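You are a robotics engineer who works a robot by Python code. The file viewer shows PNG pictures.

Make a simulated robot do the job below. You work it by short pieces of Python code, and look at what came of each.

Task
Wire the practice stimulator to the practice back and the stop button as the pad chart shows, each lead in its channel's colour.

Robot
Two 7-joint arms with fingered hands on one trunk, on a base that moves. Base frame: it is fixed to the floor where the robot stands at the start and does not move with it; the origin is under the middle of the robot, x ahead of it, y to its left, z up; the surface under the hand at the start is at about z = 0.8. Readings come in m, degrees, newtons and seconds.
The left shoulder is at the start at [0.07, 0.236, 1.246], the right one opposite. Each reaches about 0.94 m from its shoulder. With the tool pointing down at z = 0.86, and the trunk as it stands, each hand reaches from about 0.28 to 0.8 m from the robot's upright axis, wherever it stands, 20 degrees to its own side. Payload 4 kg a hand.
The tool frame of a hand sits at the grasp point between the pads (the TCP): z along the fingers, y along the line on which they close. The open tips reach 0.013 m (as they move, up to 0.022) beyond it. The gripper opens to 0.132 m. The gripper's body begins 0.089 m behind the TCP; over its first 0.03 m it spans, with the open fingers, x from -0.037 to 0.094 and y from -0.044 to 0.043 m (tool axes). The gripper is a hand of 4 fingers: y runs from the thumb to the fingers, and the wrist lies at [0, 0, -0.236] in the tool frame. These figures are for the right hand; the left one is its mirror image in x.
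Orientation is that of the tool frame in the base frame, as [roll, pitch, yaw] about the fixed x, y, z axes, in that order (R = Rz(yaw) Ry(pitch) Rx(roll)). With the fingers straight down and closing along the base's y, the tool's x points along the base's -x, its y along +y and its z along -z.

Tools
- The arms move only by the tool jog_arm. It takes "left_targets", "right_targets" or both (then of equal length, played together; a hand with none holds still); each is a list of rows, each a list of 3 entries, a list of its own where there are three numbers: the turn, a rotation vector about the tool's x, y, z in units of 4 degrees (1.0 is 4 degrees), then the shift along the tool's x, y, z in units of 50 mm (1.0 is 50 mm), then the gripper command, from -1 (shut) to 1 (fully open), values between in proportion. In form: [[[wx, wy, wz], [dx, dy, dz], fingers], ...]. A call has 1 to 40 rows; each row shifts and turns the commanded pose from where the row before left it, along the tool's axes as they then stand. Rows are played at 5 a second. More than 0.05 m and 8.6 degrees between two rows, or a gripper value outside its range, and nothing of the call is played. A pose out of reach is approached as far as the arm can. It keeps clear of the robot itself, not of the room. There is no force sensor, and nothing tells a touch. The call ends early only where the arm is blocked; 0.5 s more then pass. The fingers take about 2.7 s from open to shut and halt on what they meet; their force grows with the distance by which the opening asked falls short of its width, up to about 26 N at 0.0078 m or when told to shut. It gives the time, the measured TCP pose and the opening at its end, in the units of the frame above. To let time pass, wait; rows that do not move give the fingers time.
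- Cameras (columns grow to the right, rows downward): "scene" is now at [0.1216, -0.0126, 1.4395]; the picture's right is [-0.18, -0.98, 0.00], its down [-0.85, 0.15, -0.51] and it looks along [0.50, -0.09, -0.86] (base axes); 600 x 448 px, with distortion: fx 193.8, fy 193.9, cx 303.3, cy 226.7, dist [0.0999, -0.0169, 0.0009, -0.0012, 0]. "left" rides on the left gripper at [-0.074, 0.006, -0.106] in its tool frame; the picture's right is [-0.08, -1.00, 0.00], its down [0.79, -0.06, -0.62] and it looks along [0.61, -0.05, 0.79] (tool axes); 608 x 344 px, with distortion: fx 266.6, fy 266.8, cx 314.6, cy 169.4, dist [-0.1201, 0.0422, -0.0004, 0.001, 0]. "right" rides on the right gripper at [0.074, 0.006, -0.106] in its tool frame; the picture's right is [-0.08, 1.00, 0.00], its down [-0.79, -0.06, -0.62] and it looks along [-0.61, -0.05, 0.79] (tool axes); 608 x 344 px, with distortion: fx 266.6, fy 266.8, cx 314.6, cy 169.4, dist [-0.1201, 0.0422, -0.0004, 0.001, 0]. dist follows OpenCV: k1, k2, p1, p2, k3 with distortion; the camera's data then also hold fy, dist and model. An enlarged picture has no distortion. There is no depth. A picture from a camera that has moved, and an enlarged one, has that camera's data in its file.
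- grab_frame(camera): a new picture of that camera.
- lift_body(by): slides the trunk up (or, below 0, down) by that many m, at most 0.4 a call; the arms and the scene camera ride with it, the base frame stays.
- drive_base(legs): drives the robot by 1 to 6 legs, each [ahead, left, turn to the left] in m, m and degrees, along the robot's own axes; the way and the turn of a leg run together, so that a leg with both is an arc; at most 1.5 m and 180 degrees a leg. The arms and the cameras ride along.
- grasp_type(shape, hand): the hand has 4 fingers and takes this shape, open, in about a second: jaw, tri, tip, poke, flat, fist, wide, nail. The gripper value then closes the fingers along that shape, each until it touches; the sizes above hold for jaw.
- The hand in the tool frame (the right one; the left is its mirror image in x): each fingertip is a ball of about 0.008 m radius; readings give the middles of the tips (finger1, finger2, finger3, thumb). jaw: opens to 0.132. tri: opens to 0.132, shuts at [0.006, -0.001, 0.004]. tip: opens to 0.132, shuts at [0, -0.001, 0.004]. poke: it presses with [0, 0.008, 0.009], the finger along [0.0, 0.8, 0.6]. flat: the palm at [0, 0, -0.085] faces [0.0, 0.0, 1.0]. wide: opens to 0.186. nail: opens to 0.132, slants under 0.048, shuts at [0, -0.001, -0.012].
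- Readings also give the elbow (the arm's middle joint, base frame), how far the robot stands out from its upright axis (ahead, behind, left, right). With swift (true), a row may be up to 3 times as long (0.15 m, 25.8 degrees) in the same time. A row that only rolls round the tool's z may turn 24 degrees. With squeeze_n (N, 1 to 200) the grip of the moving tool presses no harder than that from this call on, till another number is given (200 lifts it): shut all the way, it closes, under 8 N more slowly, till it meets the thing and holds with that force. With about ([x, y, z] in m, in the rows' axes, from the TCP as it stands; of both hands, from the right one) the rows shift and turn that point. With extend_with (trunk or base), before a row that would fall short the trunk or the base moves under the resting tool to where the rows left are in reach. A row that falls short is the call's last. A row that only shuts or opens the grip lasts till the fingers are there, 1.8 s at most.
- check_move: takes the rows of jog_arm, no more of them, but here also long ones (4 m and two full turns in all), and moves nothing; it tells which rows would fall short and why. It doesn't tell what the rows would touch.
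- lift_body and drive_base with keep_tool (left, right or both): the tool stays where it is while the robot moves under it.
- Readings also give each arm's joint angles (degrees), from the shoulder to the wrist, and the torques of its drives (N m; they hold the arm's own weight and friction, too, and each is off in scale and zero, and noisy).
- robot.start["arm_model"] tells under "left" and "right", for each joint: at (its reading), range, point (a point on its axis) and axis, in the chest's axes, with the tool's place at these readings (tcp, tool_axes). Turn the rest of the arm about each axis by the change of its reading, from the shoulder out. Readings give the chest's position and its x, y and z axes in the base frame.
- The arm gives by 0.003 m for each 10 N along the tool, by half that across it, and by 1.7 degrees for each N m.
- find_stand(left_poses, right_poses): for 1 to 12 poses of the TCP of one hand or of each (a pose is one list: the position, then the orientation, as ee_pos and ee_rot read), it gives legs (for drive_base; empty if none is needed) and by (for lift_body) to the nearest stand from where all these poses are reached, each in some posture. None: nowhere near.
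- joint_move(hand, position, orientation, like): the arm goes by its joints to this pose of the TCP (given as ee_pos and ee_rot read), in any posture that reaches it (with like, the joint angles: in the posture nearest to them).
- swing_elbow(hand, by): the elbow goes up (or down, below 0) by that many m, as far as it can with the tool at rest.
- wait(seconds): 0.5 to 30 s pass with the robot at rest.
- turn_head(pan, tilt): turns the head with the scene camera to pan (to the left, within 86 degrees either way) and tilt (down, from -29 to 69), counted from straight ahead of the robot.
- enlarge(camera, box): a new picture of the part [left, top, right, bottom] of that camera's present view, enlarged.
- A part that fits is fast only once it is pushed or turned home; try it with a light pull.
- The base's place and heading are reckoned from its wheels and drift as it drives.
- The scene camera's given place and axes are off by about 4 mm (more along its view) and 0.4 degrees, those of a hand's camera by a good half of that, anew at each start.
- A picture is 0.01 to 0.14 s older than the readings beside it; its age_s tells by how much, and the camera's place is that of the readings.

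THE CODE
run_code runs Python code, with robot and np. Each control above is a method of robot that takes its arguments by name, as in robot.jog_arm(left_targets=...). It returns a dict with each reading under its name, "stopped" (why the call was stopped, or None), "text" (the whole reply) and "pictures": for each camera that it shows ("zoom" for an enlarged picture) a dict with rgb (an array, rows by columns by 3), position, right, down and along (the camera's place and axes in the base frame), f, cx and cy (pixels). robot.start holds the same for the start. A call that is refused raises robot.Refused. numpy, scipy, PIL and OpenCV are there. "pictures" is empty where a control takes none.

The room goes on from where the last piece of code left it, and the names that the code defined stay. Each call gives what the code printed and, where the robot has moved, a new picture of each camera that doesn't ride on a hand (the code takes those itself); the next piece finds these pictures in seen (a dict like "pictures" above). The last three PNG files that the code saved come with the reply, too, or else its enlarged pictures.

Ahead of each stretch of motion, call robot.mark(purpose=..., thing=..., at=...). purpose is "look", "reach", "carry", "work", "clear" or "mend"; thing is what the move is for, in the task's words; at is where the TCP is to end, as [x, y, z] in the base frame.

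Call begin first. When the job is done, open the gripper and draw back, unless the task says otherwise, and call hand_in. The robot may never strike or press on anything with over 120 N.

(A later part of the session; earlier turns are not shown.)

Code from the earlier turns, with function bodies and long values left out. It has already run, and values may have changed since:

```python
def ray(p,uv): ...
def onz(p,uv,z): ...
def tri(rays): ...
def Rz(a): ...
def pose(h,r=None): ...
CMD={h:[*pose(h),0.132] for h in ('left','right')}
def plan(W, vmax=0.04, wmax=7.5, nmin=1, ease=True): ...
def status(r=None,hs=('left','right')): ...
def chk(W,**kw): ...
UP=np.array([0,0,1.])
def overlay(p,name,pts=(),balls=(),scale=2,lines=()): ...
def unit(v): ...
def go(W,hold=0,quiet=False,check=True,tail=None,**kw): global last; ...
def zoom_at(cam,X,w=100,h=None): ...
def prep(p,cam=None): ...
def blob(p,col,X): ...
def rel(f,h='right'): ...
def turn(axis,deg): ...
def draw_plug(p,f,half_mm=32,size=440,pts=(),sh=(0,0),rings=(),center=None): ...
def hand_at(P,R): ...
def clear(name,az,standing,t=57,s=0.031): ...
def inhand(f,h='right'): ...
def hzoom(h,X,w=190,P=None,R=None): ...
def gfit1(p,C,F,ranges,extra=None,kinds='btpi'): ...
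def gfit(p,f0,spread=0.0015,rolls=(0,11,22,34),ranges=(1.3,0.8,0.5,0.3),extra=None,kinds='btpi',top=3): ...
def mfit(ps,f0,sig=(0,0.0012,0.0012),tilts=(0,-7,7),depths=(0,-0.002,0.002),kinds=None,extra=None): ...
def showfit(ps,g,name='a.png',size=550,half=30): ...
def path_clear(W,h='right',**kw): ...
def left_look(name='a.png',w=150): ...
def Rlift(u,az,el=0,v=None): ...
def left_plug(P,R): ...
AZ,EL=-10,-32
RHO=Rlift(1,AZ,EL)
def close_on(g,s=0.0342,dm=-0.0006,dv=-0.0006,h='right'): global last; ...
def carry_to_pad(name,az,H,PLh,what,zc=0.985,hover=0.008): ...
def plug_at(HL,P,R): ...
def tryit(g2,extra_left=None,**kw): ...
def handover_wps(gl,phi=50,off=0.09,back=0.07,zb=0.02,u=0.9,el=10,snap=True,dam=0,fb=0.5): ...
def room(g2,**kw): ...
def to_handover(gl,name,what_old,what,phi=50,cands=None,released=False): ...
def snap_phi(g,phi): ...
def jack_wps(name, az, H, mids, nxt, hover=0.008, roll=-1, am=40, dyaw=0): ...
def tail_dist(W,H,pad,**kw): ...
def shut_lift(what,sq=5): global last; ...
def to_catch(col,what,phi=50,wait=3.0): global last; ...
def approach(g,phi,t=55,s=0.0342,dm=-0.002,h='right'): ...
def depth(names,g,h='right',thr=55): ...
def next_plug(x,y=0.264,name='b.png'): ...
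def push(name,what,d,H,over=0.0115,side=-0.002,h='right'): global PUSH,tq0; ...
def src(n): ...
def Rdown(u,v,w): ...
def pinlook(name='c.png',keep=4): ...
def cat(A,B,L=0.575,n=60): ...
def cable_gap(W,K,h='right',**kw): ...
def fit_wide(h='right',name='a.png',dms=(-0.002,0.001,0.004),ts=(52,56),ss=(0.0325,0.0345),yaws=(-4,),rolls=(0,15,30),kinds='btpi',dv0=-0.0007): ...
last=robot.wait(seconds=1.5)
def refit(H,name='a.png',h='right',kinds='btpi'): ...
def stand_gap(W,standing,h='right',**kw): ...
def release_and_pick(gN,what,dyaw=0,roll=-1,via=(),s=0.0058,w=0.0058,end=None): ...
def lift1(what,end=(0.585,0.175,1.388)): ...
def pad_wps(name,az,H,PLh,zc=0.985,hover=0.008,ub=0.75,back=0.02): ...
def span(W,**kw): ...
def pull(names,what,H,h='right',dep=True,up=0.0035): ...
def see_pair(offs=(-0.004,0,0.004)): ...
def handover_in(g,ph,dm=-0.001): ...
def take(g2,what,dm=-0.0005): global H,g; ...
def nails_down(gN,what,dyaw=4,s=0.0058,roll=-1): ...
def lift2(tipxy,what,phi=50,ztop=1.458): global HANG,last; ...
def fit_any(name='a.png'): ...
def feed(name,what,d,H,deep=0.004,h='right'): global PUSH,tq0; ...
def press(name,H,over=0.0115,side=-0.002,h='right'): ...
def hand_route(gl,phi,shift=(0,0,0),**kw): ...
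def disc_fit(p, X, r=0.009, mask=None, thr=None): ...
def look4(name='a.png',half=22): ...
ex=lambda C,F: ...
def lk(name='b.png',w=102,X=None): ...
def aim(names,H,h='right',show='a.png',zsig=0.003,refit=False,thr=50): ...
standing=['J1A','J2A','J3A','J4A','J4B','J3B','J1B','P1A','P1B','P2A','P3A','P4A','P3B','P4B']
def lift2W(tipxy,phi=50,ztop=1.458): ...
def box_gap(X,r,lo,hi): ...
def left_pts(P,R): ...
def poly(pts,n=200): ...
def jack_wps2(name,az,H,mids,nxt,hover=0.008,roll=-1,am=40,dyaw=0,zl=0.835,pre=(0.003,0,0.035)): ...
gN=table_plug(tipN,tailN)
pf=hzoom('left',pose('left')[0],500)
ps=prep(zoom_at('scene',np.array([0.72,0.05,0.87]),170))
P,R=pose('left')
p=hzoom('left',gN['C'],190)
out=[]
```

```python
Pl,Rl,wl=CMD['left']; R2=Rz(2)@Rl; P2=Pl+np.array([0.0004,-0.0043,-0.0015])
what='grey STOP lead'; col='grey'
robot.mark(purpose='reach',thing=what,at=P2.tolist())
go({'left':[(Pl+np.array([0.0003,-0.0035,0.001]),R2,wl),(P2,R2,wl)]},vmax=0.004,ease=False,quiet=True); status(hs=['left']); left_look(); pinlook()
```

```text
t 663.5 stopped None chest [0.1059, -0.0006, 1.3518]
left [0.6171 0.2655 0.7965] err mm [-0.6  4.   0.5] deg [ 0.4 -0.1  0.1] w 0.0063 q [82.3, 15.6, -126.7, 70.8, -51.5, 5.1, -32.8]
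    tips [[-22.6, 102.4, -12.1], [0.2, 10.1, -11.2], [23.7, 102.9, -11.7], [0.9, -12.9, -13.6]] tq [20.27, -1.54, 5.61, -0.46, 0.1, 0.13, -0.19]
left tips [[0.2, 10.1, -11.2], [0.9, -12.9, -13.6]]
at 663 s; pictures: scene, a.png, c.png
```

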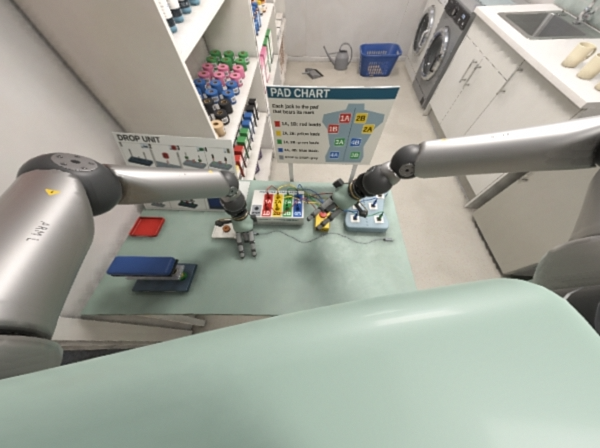

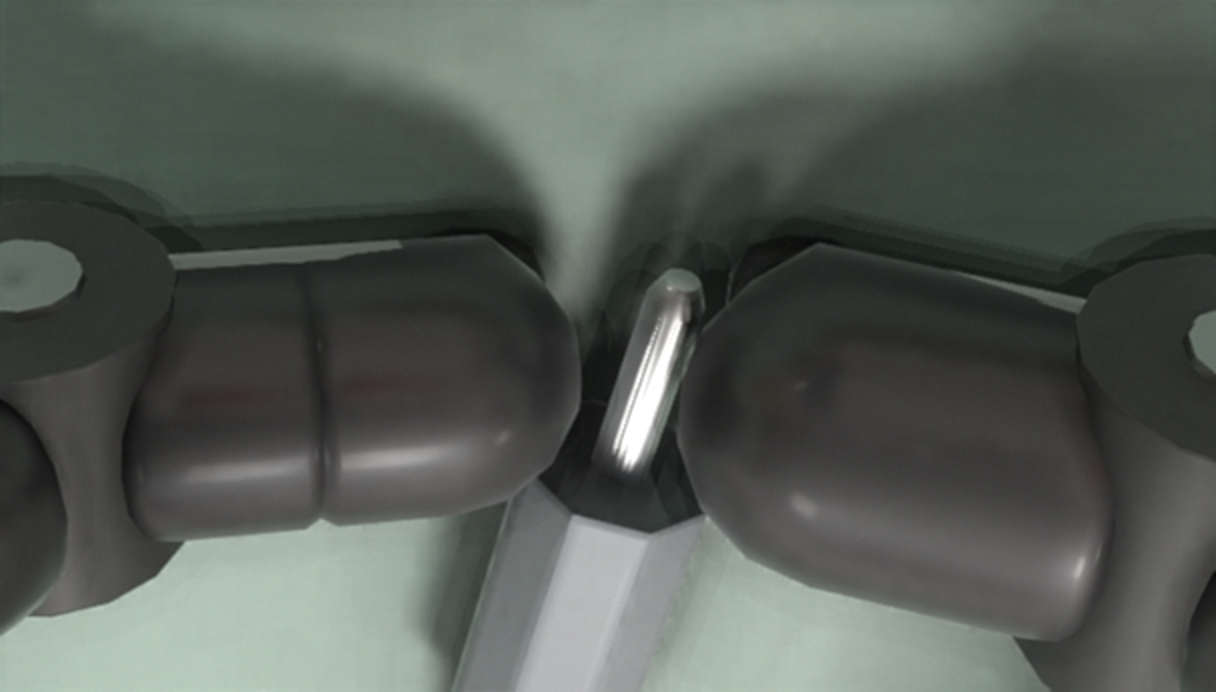

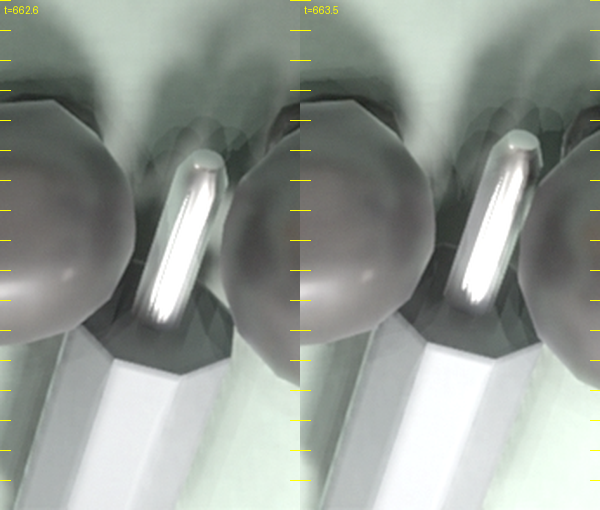

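```python
shut_lift(what); pinlook(); status(hs=['left'])
```

```text
left tips [[0.7, 5.9, -10.4], [-0.4, -8.7, -12.3]]
t 665.6 stopped None chest [0.106, -0.0005, 1.3518]
left [0.6174 0.2658 0.8286] err mm [-0.3  4.3  0.6] deg [ 0.4 -0.   0.1] w 0.0001 q [85.8, 17.8, -125.3, 75.8, -54.1, 4.9, -31.4]
    tips [[-22.8, 91.0, -3.1], [0.7, 5.9, -10.4], [22.7, 91.7, -2.3], [-0.4, -8.7, -12.3]] tq [21.47, -0.89, 6.9, -0.95, -0.29, 0.07, -0.15]
at 666 s; pictures: scene, a.png, c.png
```

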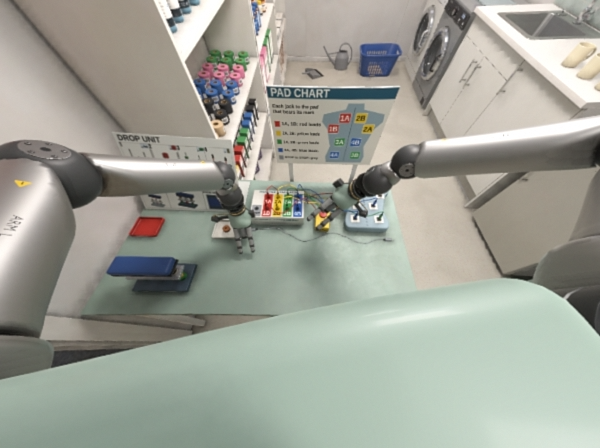

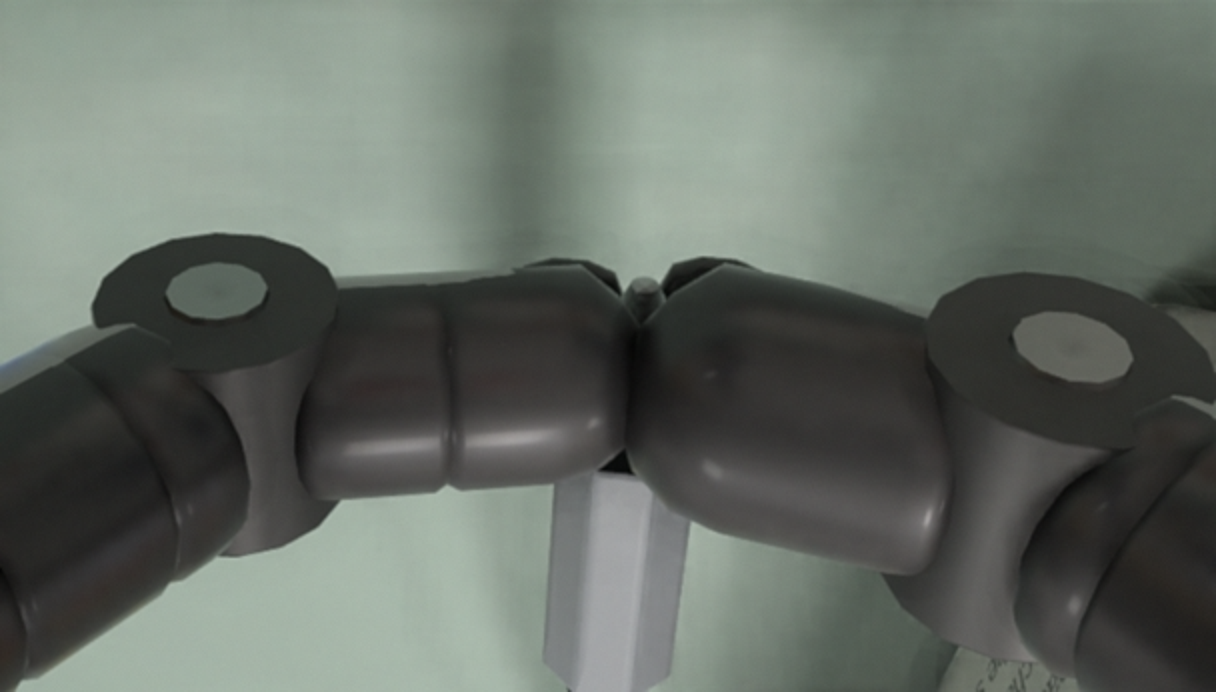

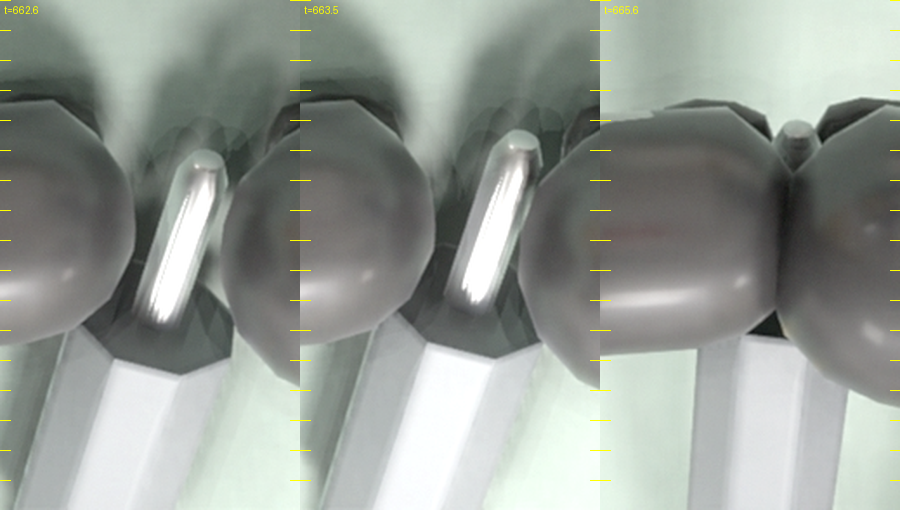

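```python
Pl,Rl,_=CMD['left']; ax=unit(np.r_[Rl[:2,0],0]); print(ax)
A=np.r_[Pl[0]-0.008,Pl[1],0.8005]; B=A+ax*0.0026
robot.mark(purpose='mend',thing=what,at=B.tolist())
go({'left':[(A,Rl,0)]},vmax=0.012,quiet=True)
go({'left':[(A,Rl,0.0058),(A,Rl,0.0058),(B,Rl,0.0058)]},vmax=0.003,ease=False,quiet=True); status(hs=['left']); left_look(); pinlook()
```

```text
[ 0.1828 -0.9831  0.    ]
t 668.5 stopped None chest [0.1059, -0.0007, 1.3518]
left [0.6097 0.2624 0.8014] err mm [-0.5  3.5  0.9] deg [ 0.4  0.1 -0.1] w 0.0045 q [82.7, 16.8, -125.9, 73.5, -52.3, 3.7, -32.1]
    tips [[-23.0, 93.7, -4.6], [0.1, 10.6, -10.4], [23.0, 94.1, -4.8], [0.3, -11.3, -13.0]] tq [20.47, -1.34, 6.11, -0.73, -0.12, 0.01, -0.19]
left tips [[0.1, 10.6, -10.4], [0.3, -11.3, -13.0]]
at 669 s; pictures: scene, a.png, c.png
```

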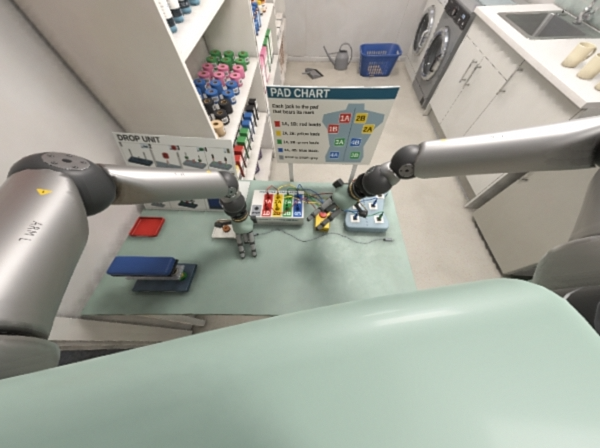

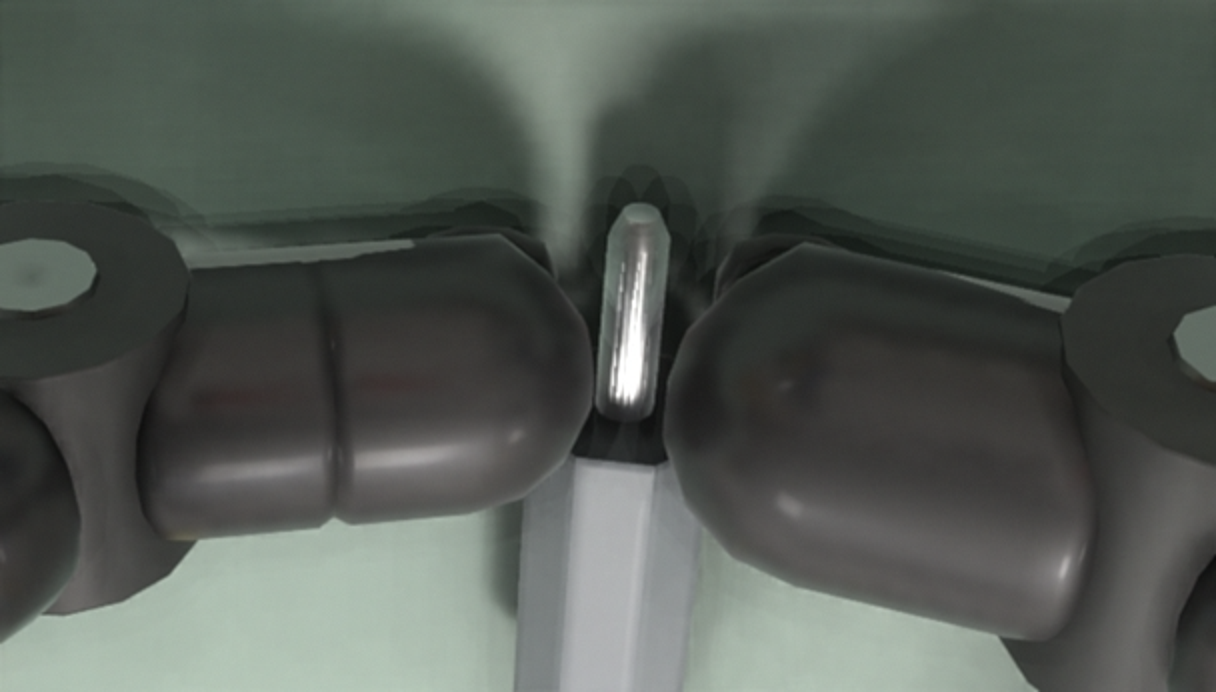

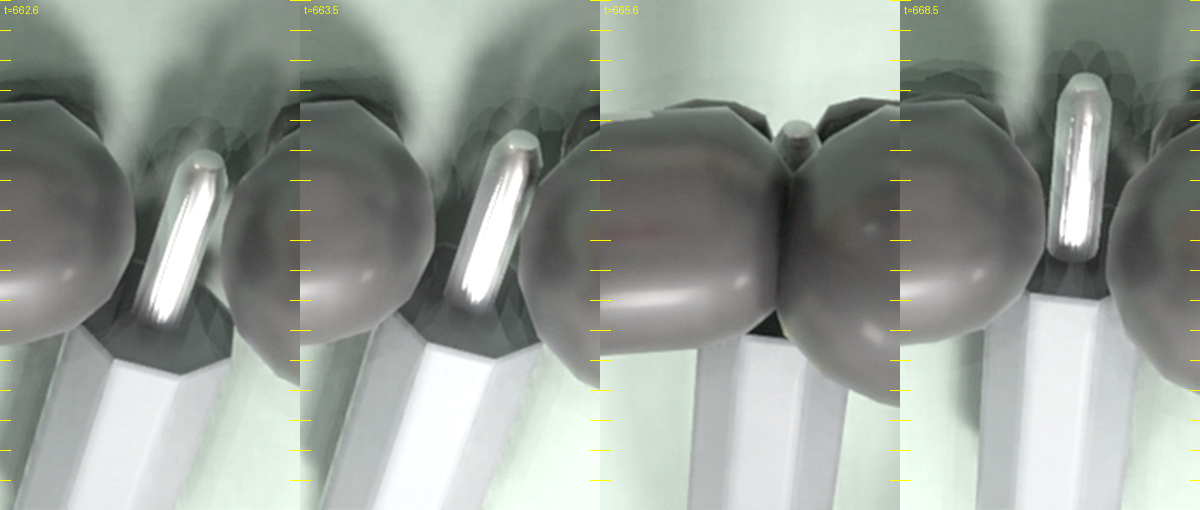

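```python
shut_lift(what); pinlook()
```

```text
left tips [[-0.2, 6.8, -11.6], [-0.2, -9.4, -12.4]]
at 671 s; pictures: scene, a.png, c.png
```

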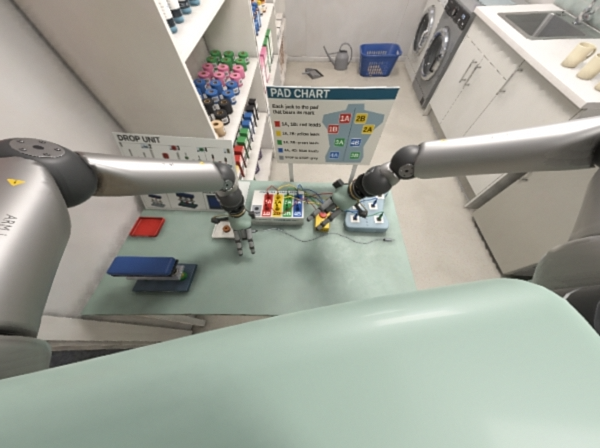

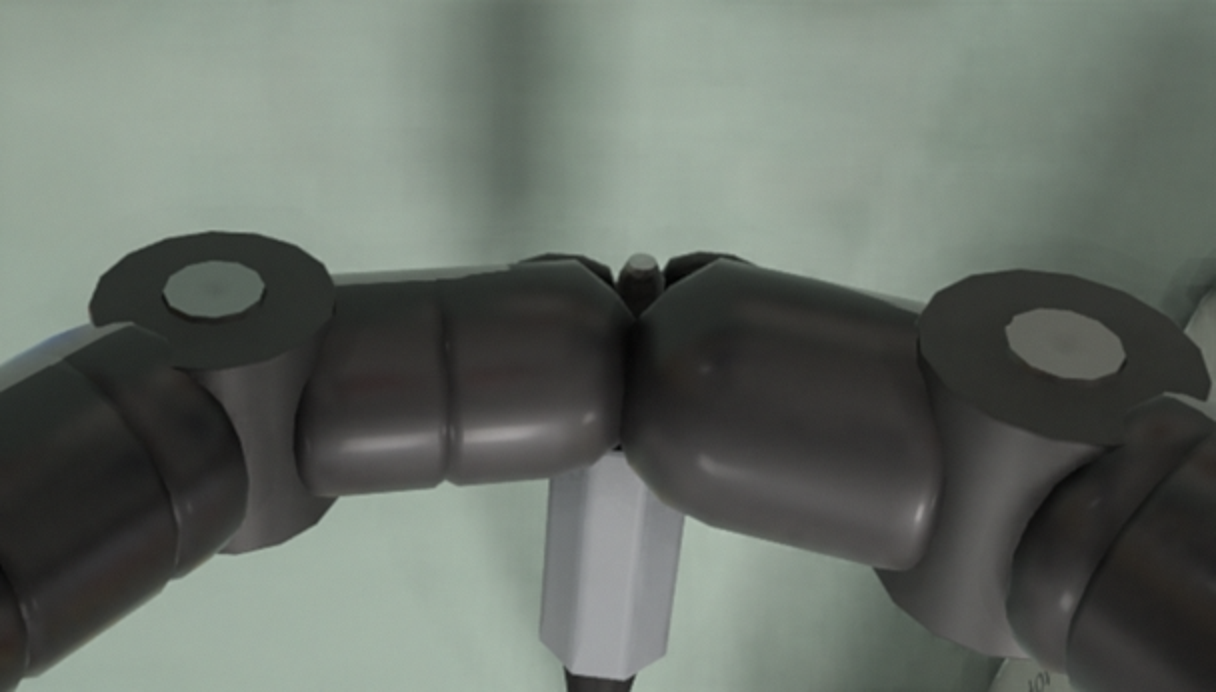

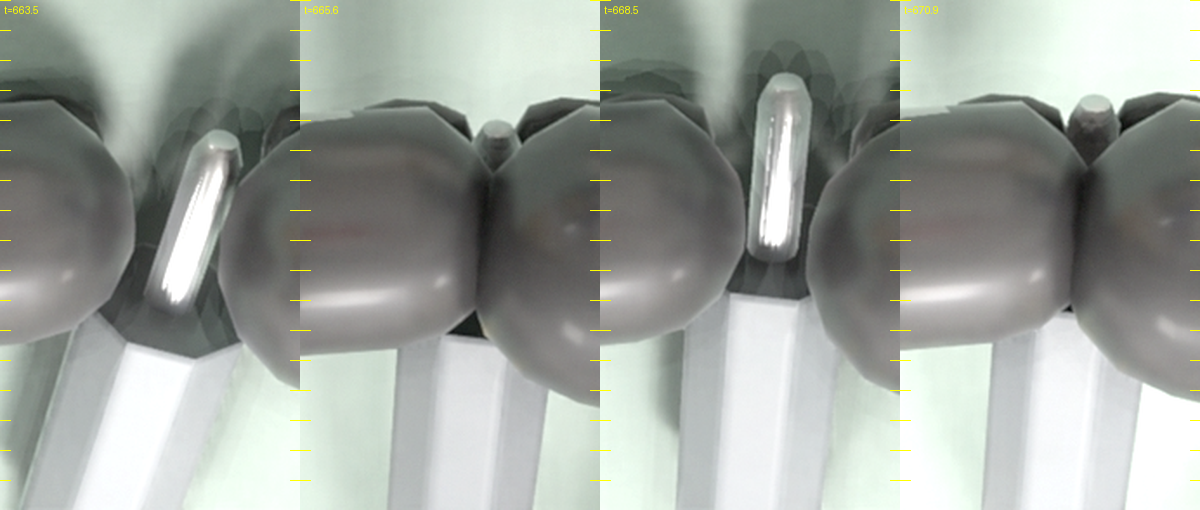

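```python
X,r=hand_at(*pose('right')); print(X.min(0).round(3),X.max(0).round(3)); 
for i in (30,45,60,75): print(X[i].round(3))
Pl,Rl,_=CMD['left']
def lift1W(end):
    Pl,Rl,_=CMD['left']; end=np.array(end)
    return {'left':[(Pl+[0.5*(0.58-Pl[0]),-0.012,0.12],Rlift(0.12,AZ,EL,0.05),0),(np.array([0.575,0.21,1.15]),Rlift(0.6,AZ,EL,0.55),0),(end+[0.0,0.012,-0.055],RHO,0),(end,RHO,0)]}
W=lift1W((0.58,0.165,1.388)); pp,rr=plan(W)[1]['left']; F=np.array([0.617,-0.31,0.805])
for P,R in zip(pp,rr):
    T=left_plug(P,R)['tail']; h=T[2]-0.805; D=np.sqrt(max(0.575**2-h*h,0)); u=unit(np.r_[(F-T)[:2],0]); dist=np.linalg.norm((F-T)[:2])
    if dist>D: F=np.r_[T[:2],0.805]+u*D
    K=np.linspace(T,F,60); print(P.round(3),F.round(3),round((np.linalg.norm(X[:,None]-K[None],axis=2)-r[:,None]).min()*1000),box_gap(*left_pts(P,R),(0.668,0.03,0.8),(0.812,0.263,0.861))[0])
```

```text
[ 0.567 -0.19   0.953] [0.696 0.012 1.205]
[0.6   0.011 0.978]
[0.586 0.012 0.988]
[ 0.586 -0.04   0.972]
[ 0.578 -0.04   0.978]
[0.608 0.257 0.851] [ 0.617 -0.31   0.805] 116 19.0
[0.603 0.254 0.888] [ 0.617 -0.31   0.805] 94 48.4
[0.599 0.25  0.923] [ 0.617 -0.31   0.805] 73 80.1
[0.595 0.247 0.954] [ 0.617 -0.31   0.805] 55 108.4
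[0.592 0.243 0.981] [ 0.617 -0.31   0.805] 40 135.0
[0.588 0.239 1.006] [ 0.617 -0.31   0.805] 26 160.0
[0.585 0.234 1.03 ] [ 0.617 -0.31   0.805] 14 183.5
[0.582 0.23  1.052] [ 0.617 -0.31   0.805] 2 205.9
[0.58  0.225 1.074] [ 0.617 -0.31   0.805] -6 227.5
[0.577 0.221 1.095] [ 0.617 -0.308  0.805] -4 248.9
[0.576 0.216 1.117] [ 0.615 -0.297  0.805] -2 270.4
[0.575 0.212 1.14 ] [ 0.613 -0.284  0.805] -7 292.7
[0.575 0.207 1.165] [ 0.611 -0.27   0.805] -5 316.1
[0.576 0.203 1.188] [ 0.609 -0.254  0.805] -4 334.7
[0.576 0.199 1.212] [ 0.606 -0.237  0.805] -5 351.0
[0.578 0.195 1.236] [ 0.603 -0.217  0.805] -3 368.8
[0.579 0.19  1.261] [ 0.6   -0.195  0.805] -8 388.6
[0.579 0.186 1.287] [ 0.597 -0.168  0.805] -5 410.8
[0.58  0.18  1.315] [ 0.592 -0.135  0.805] -3 436.0
[0.58  0.174 1.346] [ 0.587 -0.091  0.805] 1 465.2
[0.58  0.168 1.374] [ 0.58  -0.038  0.805] 17 492.6
[0.58  0.165 1.388] [ 0.575 -0.     0.805] 37 506.8
at 671 s; pictures: none, as the robot has not moved
```

```python
end=np.array((0.57,0.16,1.388)); Pl,Rl,_=CMD['left']; Pc,Rc,wc=CMD['right']; Pq=Pc+[0.045,0.0,0.025]
W={'left':[(Pl+[-0.022,-0.012,0.12],Rlift(0.12,AZ,EL,0.05),0),(np.array([0.562,0.21,1.15]),Rlift(0.6,AZ,EL,0.55),0),(end+[0.0,0.012,-0.055],RHO,0),(end,RHO,0)],
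   'right':[(Pc+(Pq-Pc)*0.7,Rc,wc),(Pq,Rc,wc),(Pq,Rc,wc),(Pq,Rc,wc)]}
kw1=dict(vmax=0.03,wmax=6.0)
PS=plan(W,**kw1)[1]; F=np.array([0.617,-0.31,0.805]); gaps=[]
for P,R,Pr_,Rr_ in zip(*PS['left'],*PS['right']):
    X,r=hand_at(Pr_,Rr_); T=left_plug(P,R)['tail']; h=T[2]-0.805; D=np.sqrt(max(0.575**2-h*h,0)); u=unit(np.r_[(F-T)[:2],0]); dist=np.linalg.norm((F-T)[:2])
    if dist>D: F=np.r_[T[:2],0.805]+u*D
    K=np.linspace(T,F,60); gaps.append(round((np.linalg.norm(X[:,None]-K[None],axis=2)-r[:,None]).min()*1000))
print(gaps); assert min(gaps)>20
robot.mark(purpose='carry',thing=what,at=end.tolist())
go(W,squeeze_n=12,quiet=True,**kw1); print('t',last['t'],last['left_joint angles']); pinlook()
ps=prep(zoom_at('scene',np.array([0.56,0.14,0.806]),140)); overlay(ps,'a.png',pts=[np.array([0.53,0.169,0.806])])
```

```text
[126, 112, 100, 88, 78, 69, 61, 55, 51, 45, 41, 38, 36, 35, 35, 34, 34, 33, 32, 32, 31, 30, 29, 29, 32, 42, 61, 73]
t 677.2 [141.4, 41.0, -91.2, 138.8, -70.9, -7.8, -96.9]
left tips [[-0.2, 6.8, -11.6], [0.1, -8.9, -13.3]]
at 678 s; pictures: scene, c.png, a.png
```

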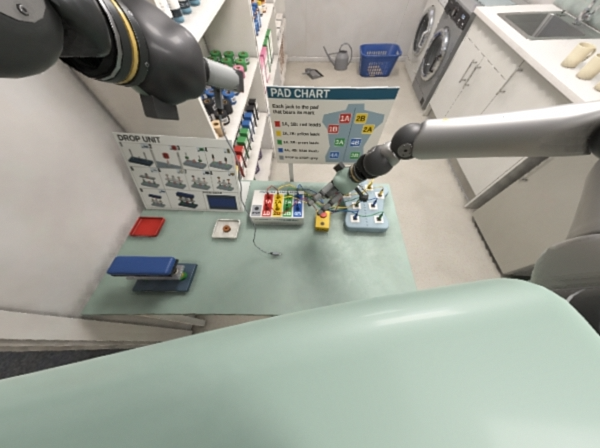

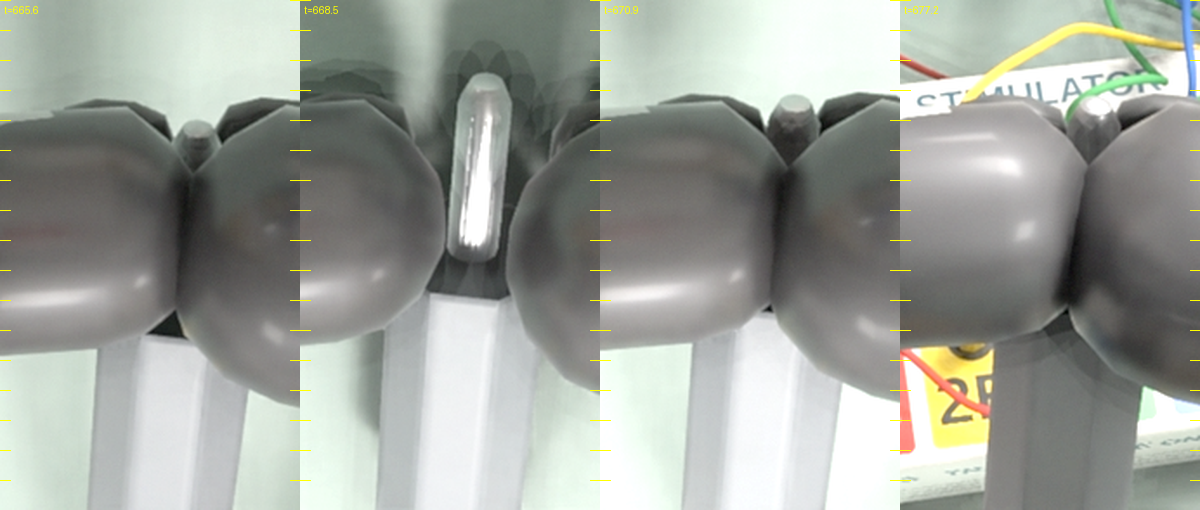

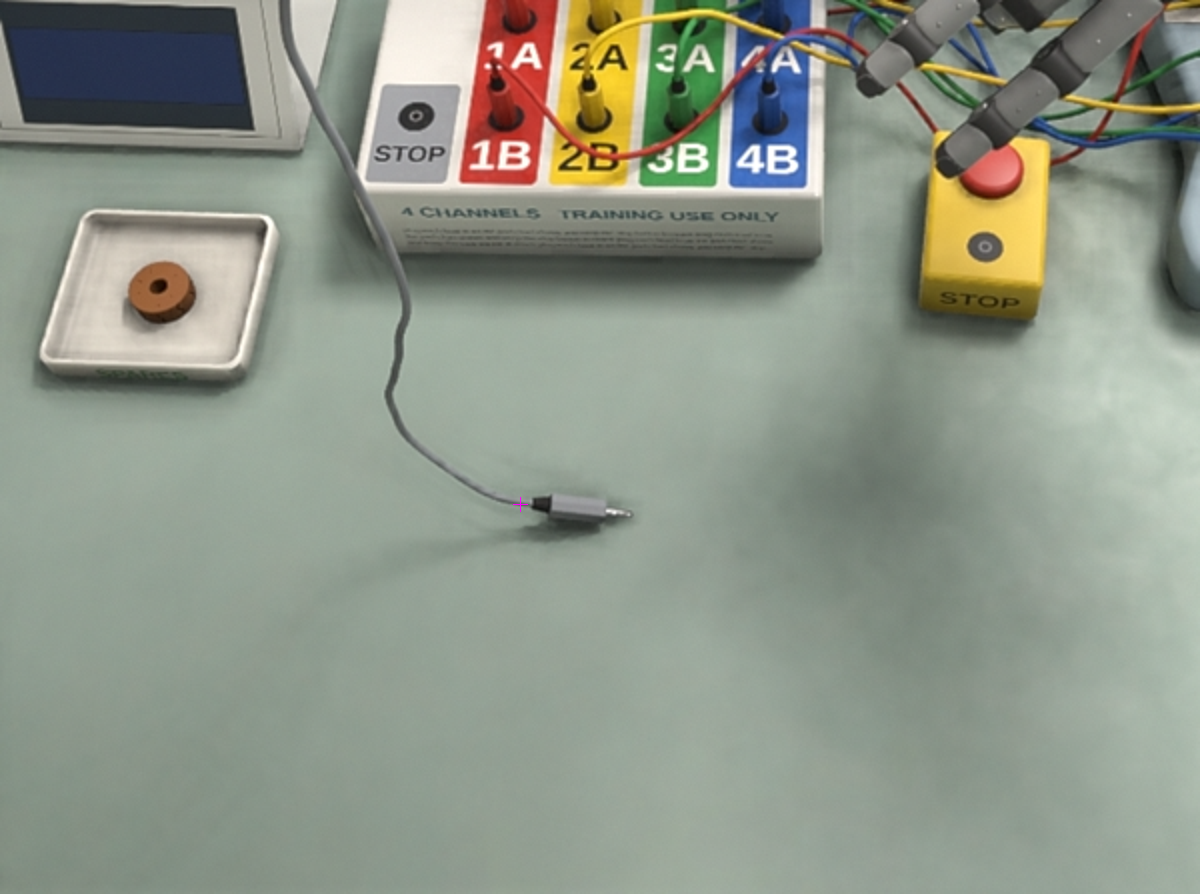

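```python
tipxy=onz(ps,np.array([633,514])/2,0.801); print(tipxy)
W,Pr,Rr,m_=lift2W(tipxy); W={h:w[:-1] for h,w in W.items()}; HANG=W['left'][-1][0]+[-0.040,0.009,-0.608]
K=HANG+np.outer(np.linspace(-0.03,0.3,34),UP); print('gap to hanging cable',min(cable_gap(W,K,vmax=0.025))); path_clear(W,vmax=0.025); chk(W,vmax=0.025)
robot.mark(purpose='reach',thing=what,at=W['right'][-1][0].tolist())
go(W,vmax=0.025,quiet=True); pinlook(); print(last['t'],last['left_joint angles'])
pr=hzoom('right',HANG,170); overlay(pr,'a.png',pts=[HANG]); s_=prep(zoom_at('scene',HANG,100)); overlay(s_,'b.png',pts=[HANG]); print([blob(q,'grey',HANG) for q in (pr,s_)])
```

```text
[0.5295 0.1163 0.801 ]
gap to hanging cable 39
max x 0.739 min z 0.842 hands gap 287 rows 17
17 rows: every row is in reach
left fingertips at the last pose, as now bent (base frame): [[0.597, 0.19, 1.476], [0.562, 0.12, 1.463], [0.574, 0.194, 1.436], [0.557, 0.106, 1.464]]
right fingertips at the last pose, as now bent (base frame): [[0.409, 0.13, 0.854], [0.491, 0.097, 0.853], [0.434, 0.159, 0.88], [0.523, 0.07, 0.854]]
left tips [[-0.2, 6.8, -11.6], [0.1, -8.9, -13.3]]
682.6 [147.3, 31.9, -87.4, 127.5, -73.1, 0.7, -96.4]
[None, array([428.533 , 200.8679])]
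at 684 s; pictures: scene, c.png, a.png, b.png
```

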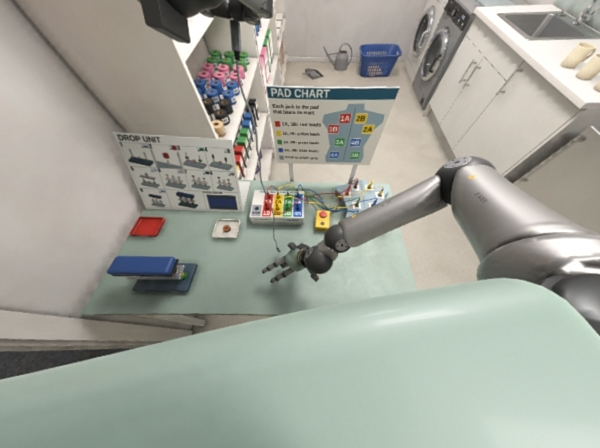

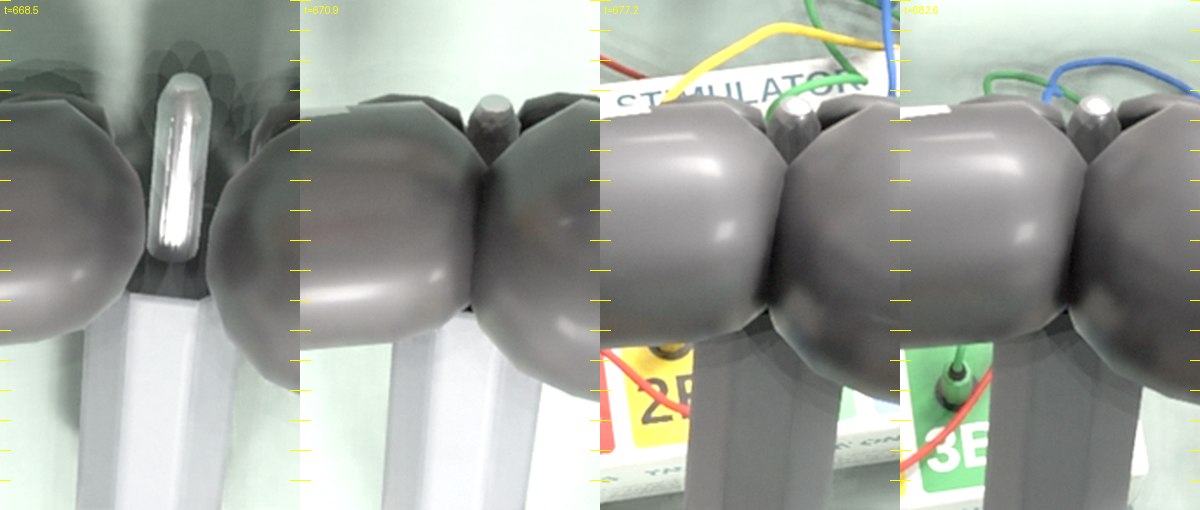

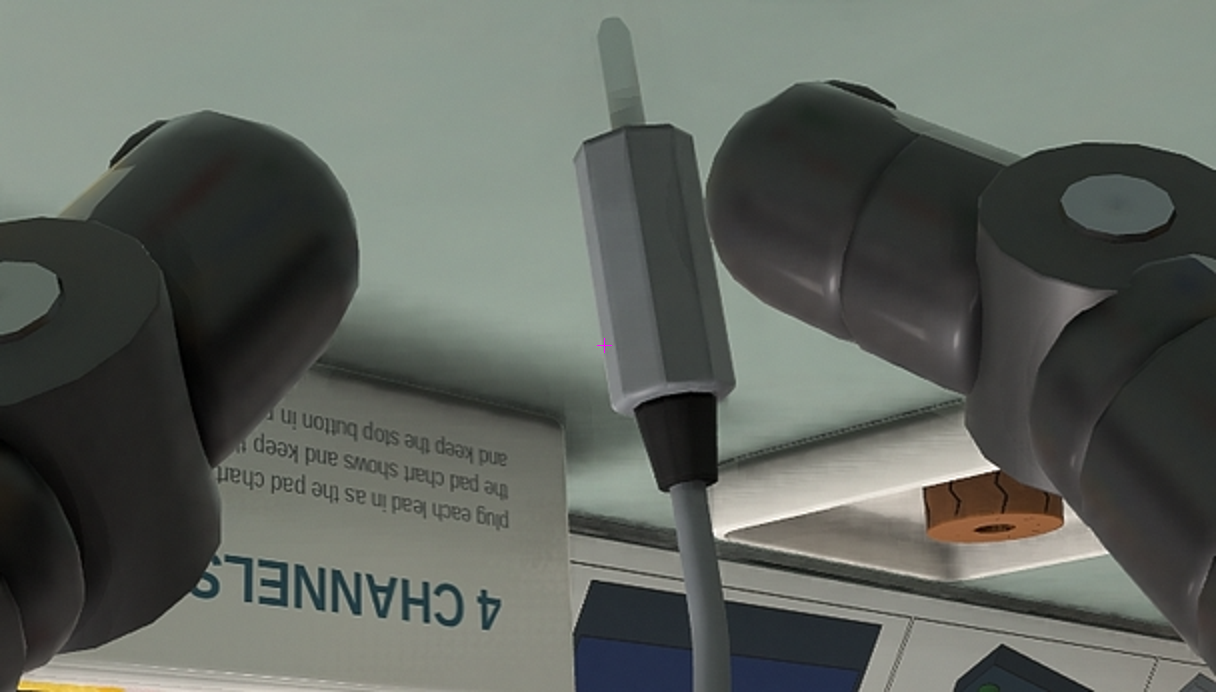

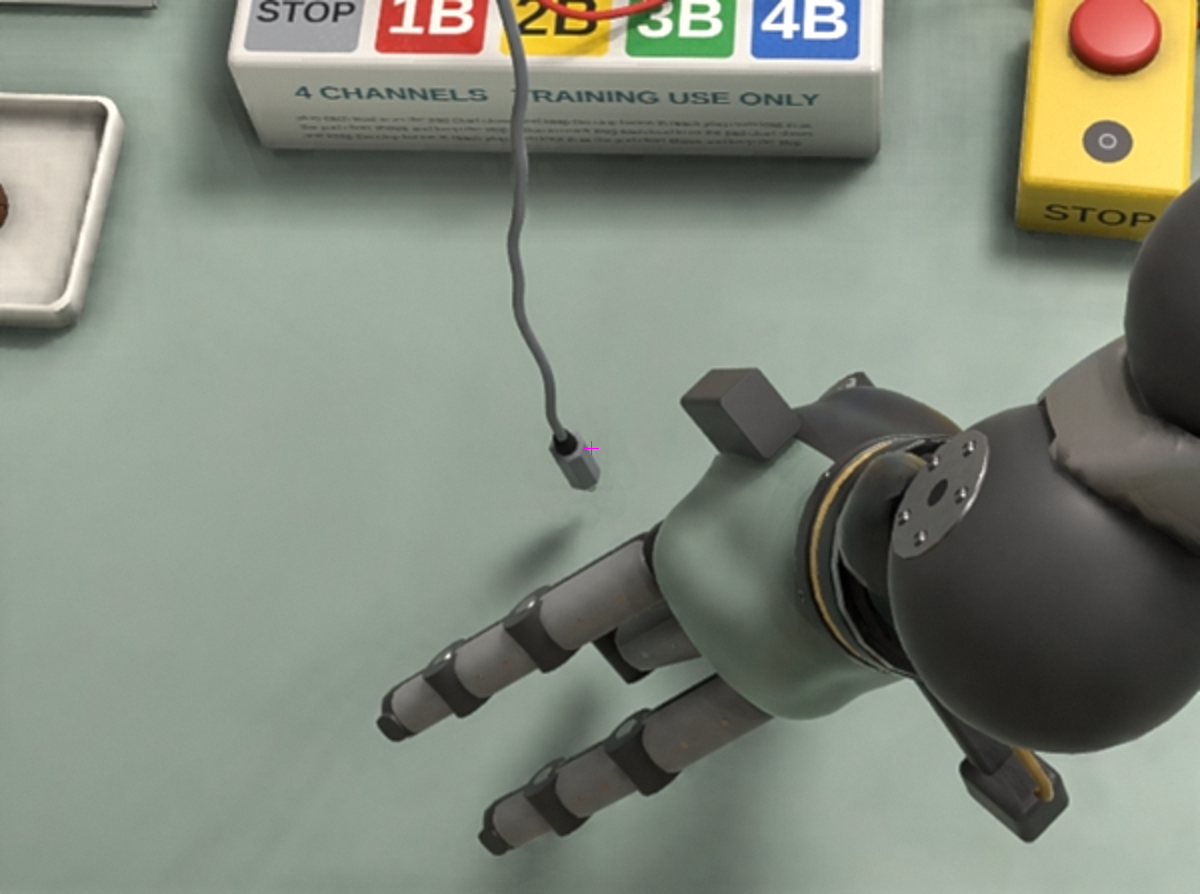

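```python
C,e=tri([ray(pr,np.array([655,270])/2),ray(s_,np.array([576,462])/2)]); print(C,e)
def fit_grey(p,C,a,spread=0.002):
    out=[gfit(p,dict(C=C,a=unit(turn(unit(C-p['position']),k)@a)),spread=spread,ranges=(2.5,1.5,0.9,0.5,0.3)) for k in (0,)]
    return max(out,key=lambda g:g['score'])
g=fit_grey(pr,C,-UP); print(round(g['score']),g['n'],g['C'],g['a'])
for i in range(3):
    last=robot.wait(seconds=0.5); p=hzoom('right',g['C'],170); x=gfit(p,g,spread=0.002,rolls=(0,),ranges=(2.5,1.5,0.9,0.5,0.3)); print(last['t'],round(x['score']),((x['C']-g['C'])*1000).round(1))
s_=prep(zoom_at('scene',x['C'],100))
g=mfit([p,s_],x,sig=(0,0.0015),tilts=(0,-7,7),depths=(0,-0.003,0.003)); print(round(g['score']),g['n'],g['shmm'],'tip',g['tip'],'a',g['a'].round(3),end=' '); rel(g); showfit([p,s_],g)
```

```text
[0.5298 0.1259 0.8419] [np.float64(0.00010110853308344167), np.float64(0.00010110853308346616)]
108 b91/101 t36/36 p21/57 i60/63  [0.5318 0.1279 0.8409] [ 0.0608 -0.0853 -0.9945]
684.8 41 [-5.8 -7.6 -0.5]
685.4 39 [-7.2 -9.4  0.3]
685.9 40 [ -8.  -10.2   1.2]
49 ['71/78', '15/18'] [[-0.0, 0.0], [-0.7, 0.8]] tip [0.5279 0.1175 0.8139] a [ 0.056 -0.112 -0.992] {'s': 37.7, 'dm': -40.2, 'dv': -9.8, 't': 51.9, 'yaw': -6.2}
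at 686 s; pictures: scene, a.png
```

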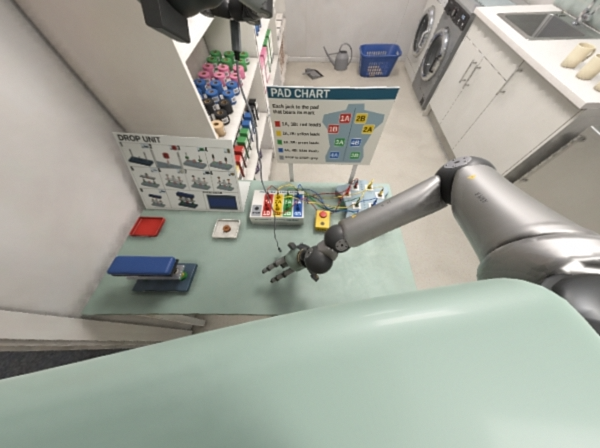

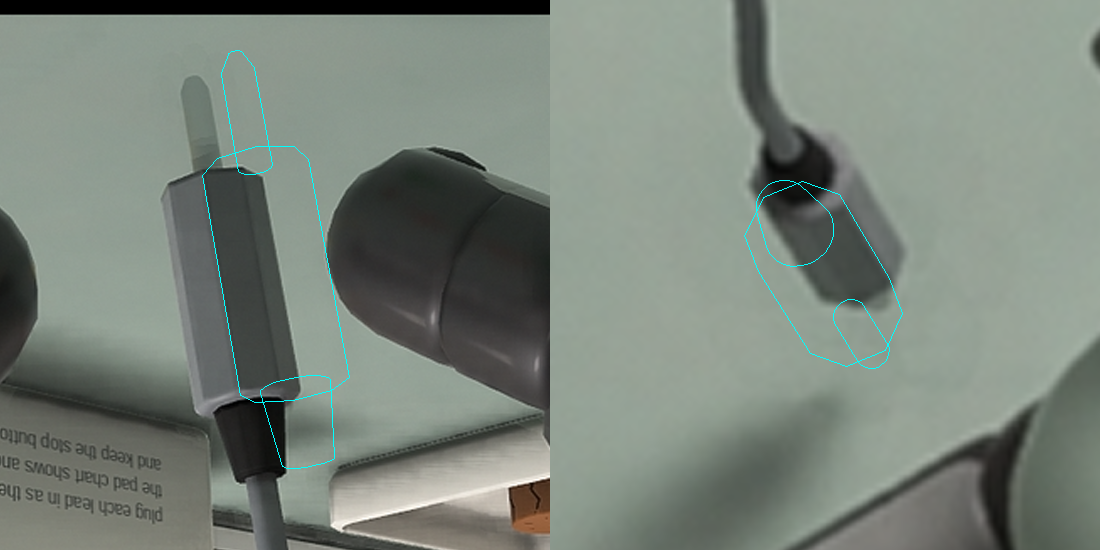

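```python
def fit_multi(p,g0,rad=0.0075,step=0.0025,rolls=(0,22),extra=None,kinds='btpi'):
    e1,e2=p['_R'][:,0],p['_R'][:,1]; out=[]
    for i in np.arange(-rad,rad+1e-6,step):
        for j in np.arange(-rad,rad+1e-6,step):
            for r0 in rolls:
                x=gfit1(p,g0['C']+i*e1+j*e2,g0['F']@Rz(r0),(1.6,0.9,0.5),extra,kinds)
                if x: out.append(x)
    out.sort(key=lambda g:-g['score']); return max([gfit(p,x,spread=0,rolls=(0,11,-11),extra=extra,kinds=kinds) for x in out[:3]],key=lambda g:g['score'])
g0=fit_grey(pr,C,-UP); pics=[]
for i in range(3):
    pics.append(hzoom('right',g0['C'],170))
    if i<2: last=robot.wait(seconds=0.5)
s_=prep(zoom_at('scene',g0['C'],100))
for p in pics:
    x=fit_multi(p,g0,rad=0.005); print(round(x['score']),((x['C']-g0['C'])*1000).round(1))
g=mfit([p,s_],x,sig=(0,0.0015),tilts=(0,-7,7),depths=(0,-0.003,0.003)); print(round(g['score']),g['n'],g['shmm'],'tip',g['tip'],'a',g['a'].round(3),end=' '); rel(g); showfit([p,s_],g)
```

```text
107 [ 1.2 -7.7 -0.2]
107 [ 1.1 -7.7 -0.1]
106 [ 1.1 -7.7 -0.2]
131 ['196/236', '37/37'] [[-0.0, -0.0], [-1.3, 0.6]] tip [0.5347 0.1175 0.8142] a [ 0.066 -0.1   -0.993] {'s': 38.5, 'dm': -43.9, 'dv': -4.6, 't': 52.9, 'yaw': -6.2}
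at 687 s; pictures: scene, a.png
```

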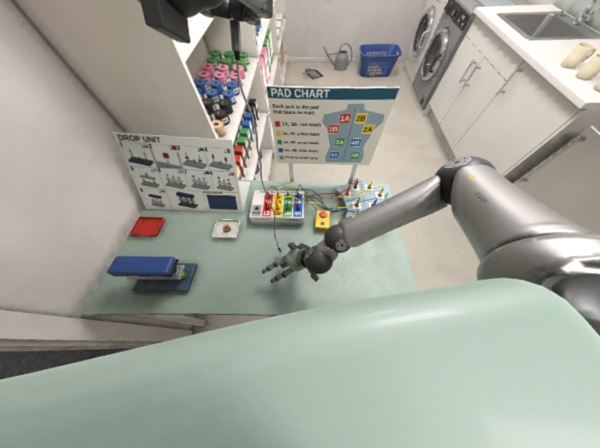

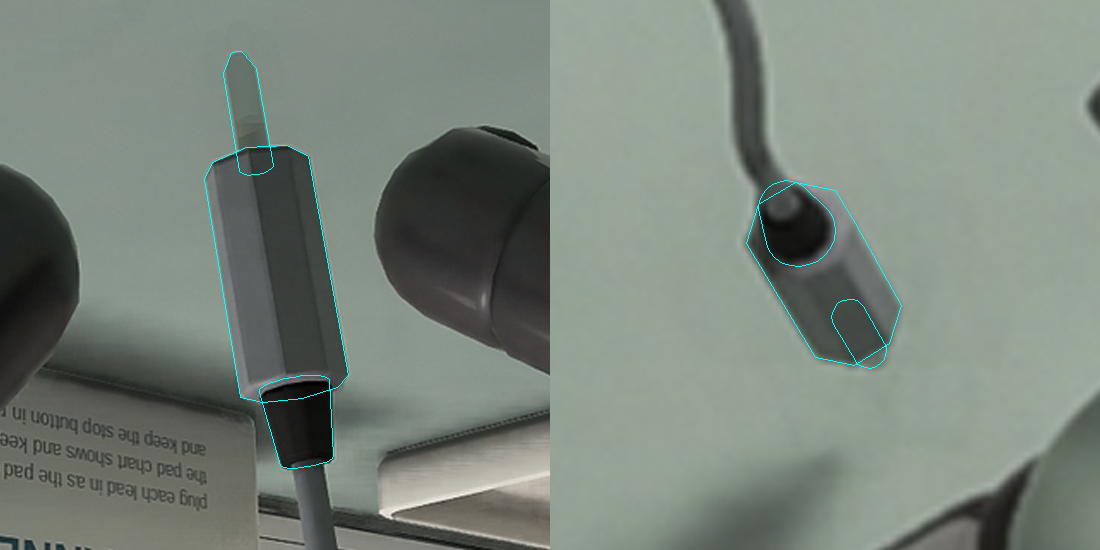

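```python
print(snap_phi(g,45))
robot.mark(purpose='reach',thing=what,at=(g['tip']-g['a']*0.034).tolist())
approach(g,45,t=55,dm=-0.0015)
p=hzoom('right',g['C'],190); g1=fit_multi(p,g,rad=0.0025,rolls=(0,),extra=lambda C,F:np.cross(F[:,2],g['a'])/0.02); print(round(g1['score']),g1['n'],'moved',((g1['C']-g['C'])*1000).round(1),end=' '); rel(g1); draw_plug(p,g1,size=600).save('b.png')
```

```text
33.79425110831402
phi 33.8
115 b95/100 t35/36 p22/52 i36/37  moved [-1.   0.5 -1. ] {'s': 33.9, 'dm': -1.7, 'dv': -3.3, 't': 54.8, 'yaw': -0.4}
at 688 s; pictures: scene, b.png
```

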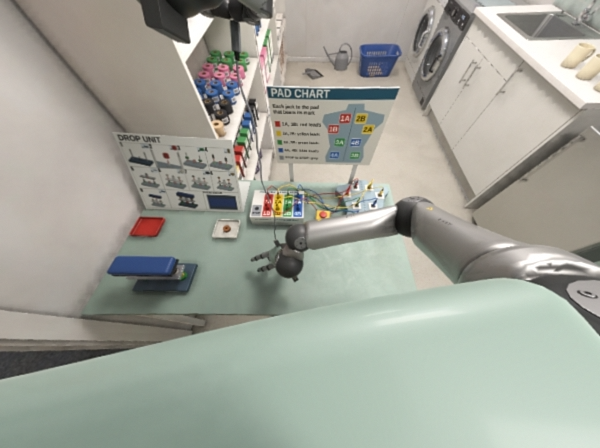

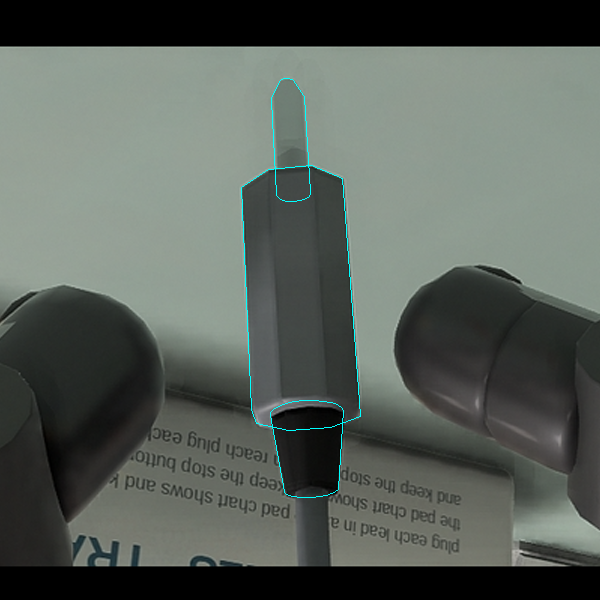

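```python
close_on(g1,dm=-0.0002)
g=fit_any(); H=inhand(g); rel(g); status(hs=['right'])
for az in range(40,121,10): print(az,np.round(clear('PSTOP',az,standing,t=55,s=0.034),1))
for az in range(0,101,10): print('J',az,np.round(clear('JSTOP',az,standing,t=55,s=0.034),1))
```

```text
shift [-0.2  3.1 -0. ]
t 689.9 w 0.0085
[(89, 54.6), (89, 54.6), (89, 54.6), (89, 54.6)] b64/73 t34/36 p19/50 i28/29  {'s': 32.5, 'dm': -0.6, 'dv': -0.6, 't': 54.6, 'yaw': -3.0}
[(93, 54.5), (93, 54.5), (93, 54.5), (93, 54.5)] b63/72 t35/36 p23/54 i27/30  {'s': 32.5, 'dm': -0.5, 'dv': -0.6, 't': 54.5, 'yaw': -3.0}
{'s': 32.5, 'dm': -0.5, 'dv': -0.6, 't': 54.5, 'yaw': -3.0}
t 689.9 stopped None chest [0.1044, 0.0019, 1.3526]
right [0.528  0.1207 0.8503] err mm [ 4.1 -1.8 -6.2] deg [-0.9  0.2 -0.9] w 0.0085 q [52.0, 18.7, -95.2, 107.4, -57.4, -72.7, 42.0]
    tips [[22.1, 93.3, -4.7], [0.7, 10.3, 3.7], [-23.1, 93.3, -5.0], [0.6, -11.5, 2.3]] tq [14.81, -2.75, 5.07, 3.18, 0.65, -0.48, 0.2]
40 [  5.9  68.2 107.3]
50 [  7.9  71.6 120.1]
60 [ 10.2  74.6 120.7]
70 [ 12.7  61.7 120. ]
80 [ 15.2  46.  119.2]
90 [  7.9  31.6 118.3]
100 [  7.9  17.3 117.3]
110 [-18.5   6.7 116.3]
120 [-18.5  13.1 115. ]
J 0 [16.  -5.5 -2.1]
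J 10 [21.5 10.   5.3]
J 20 [16.5 15.1 12.7]
J 30 [11.1  8.3 19.6]
J 40 [ 6.2  0.5 25.6]
J 50 [ 2.3 -7.4 30.7]
J 60 [  0.3 -12.6  34.7]
J 70 [ 1.  -5.8 37.5]
J 80 [ 3.8  1.  38.9]
J 90 [ 7.2  7.6 40. ]
J 100 [10.8 13.3 41. ]
at 690 s; pictures: scene, a.png
```

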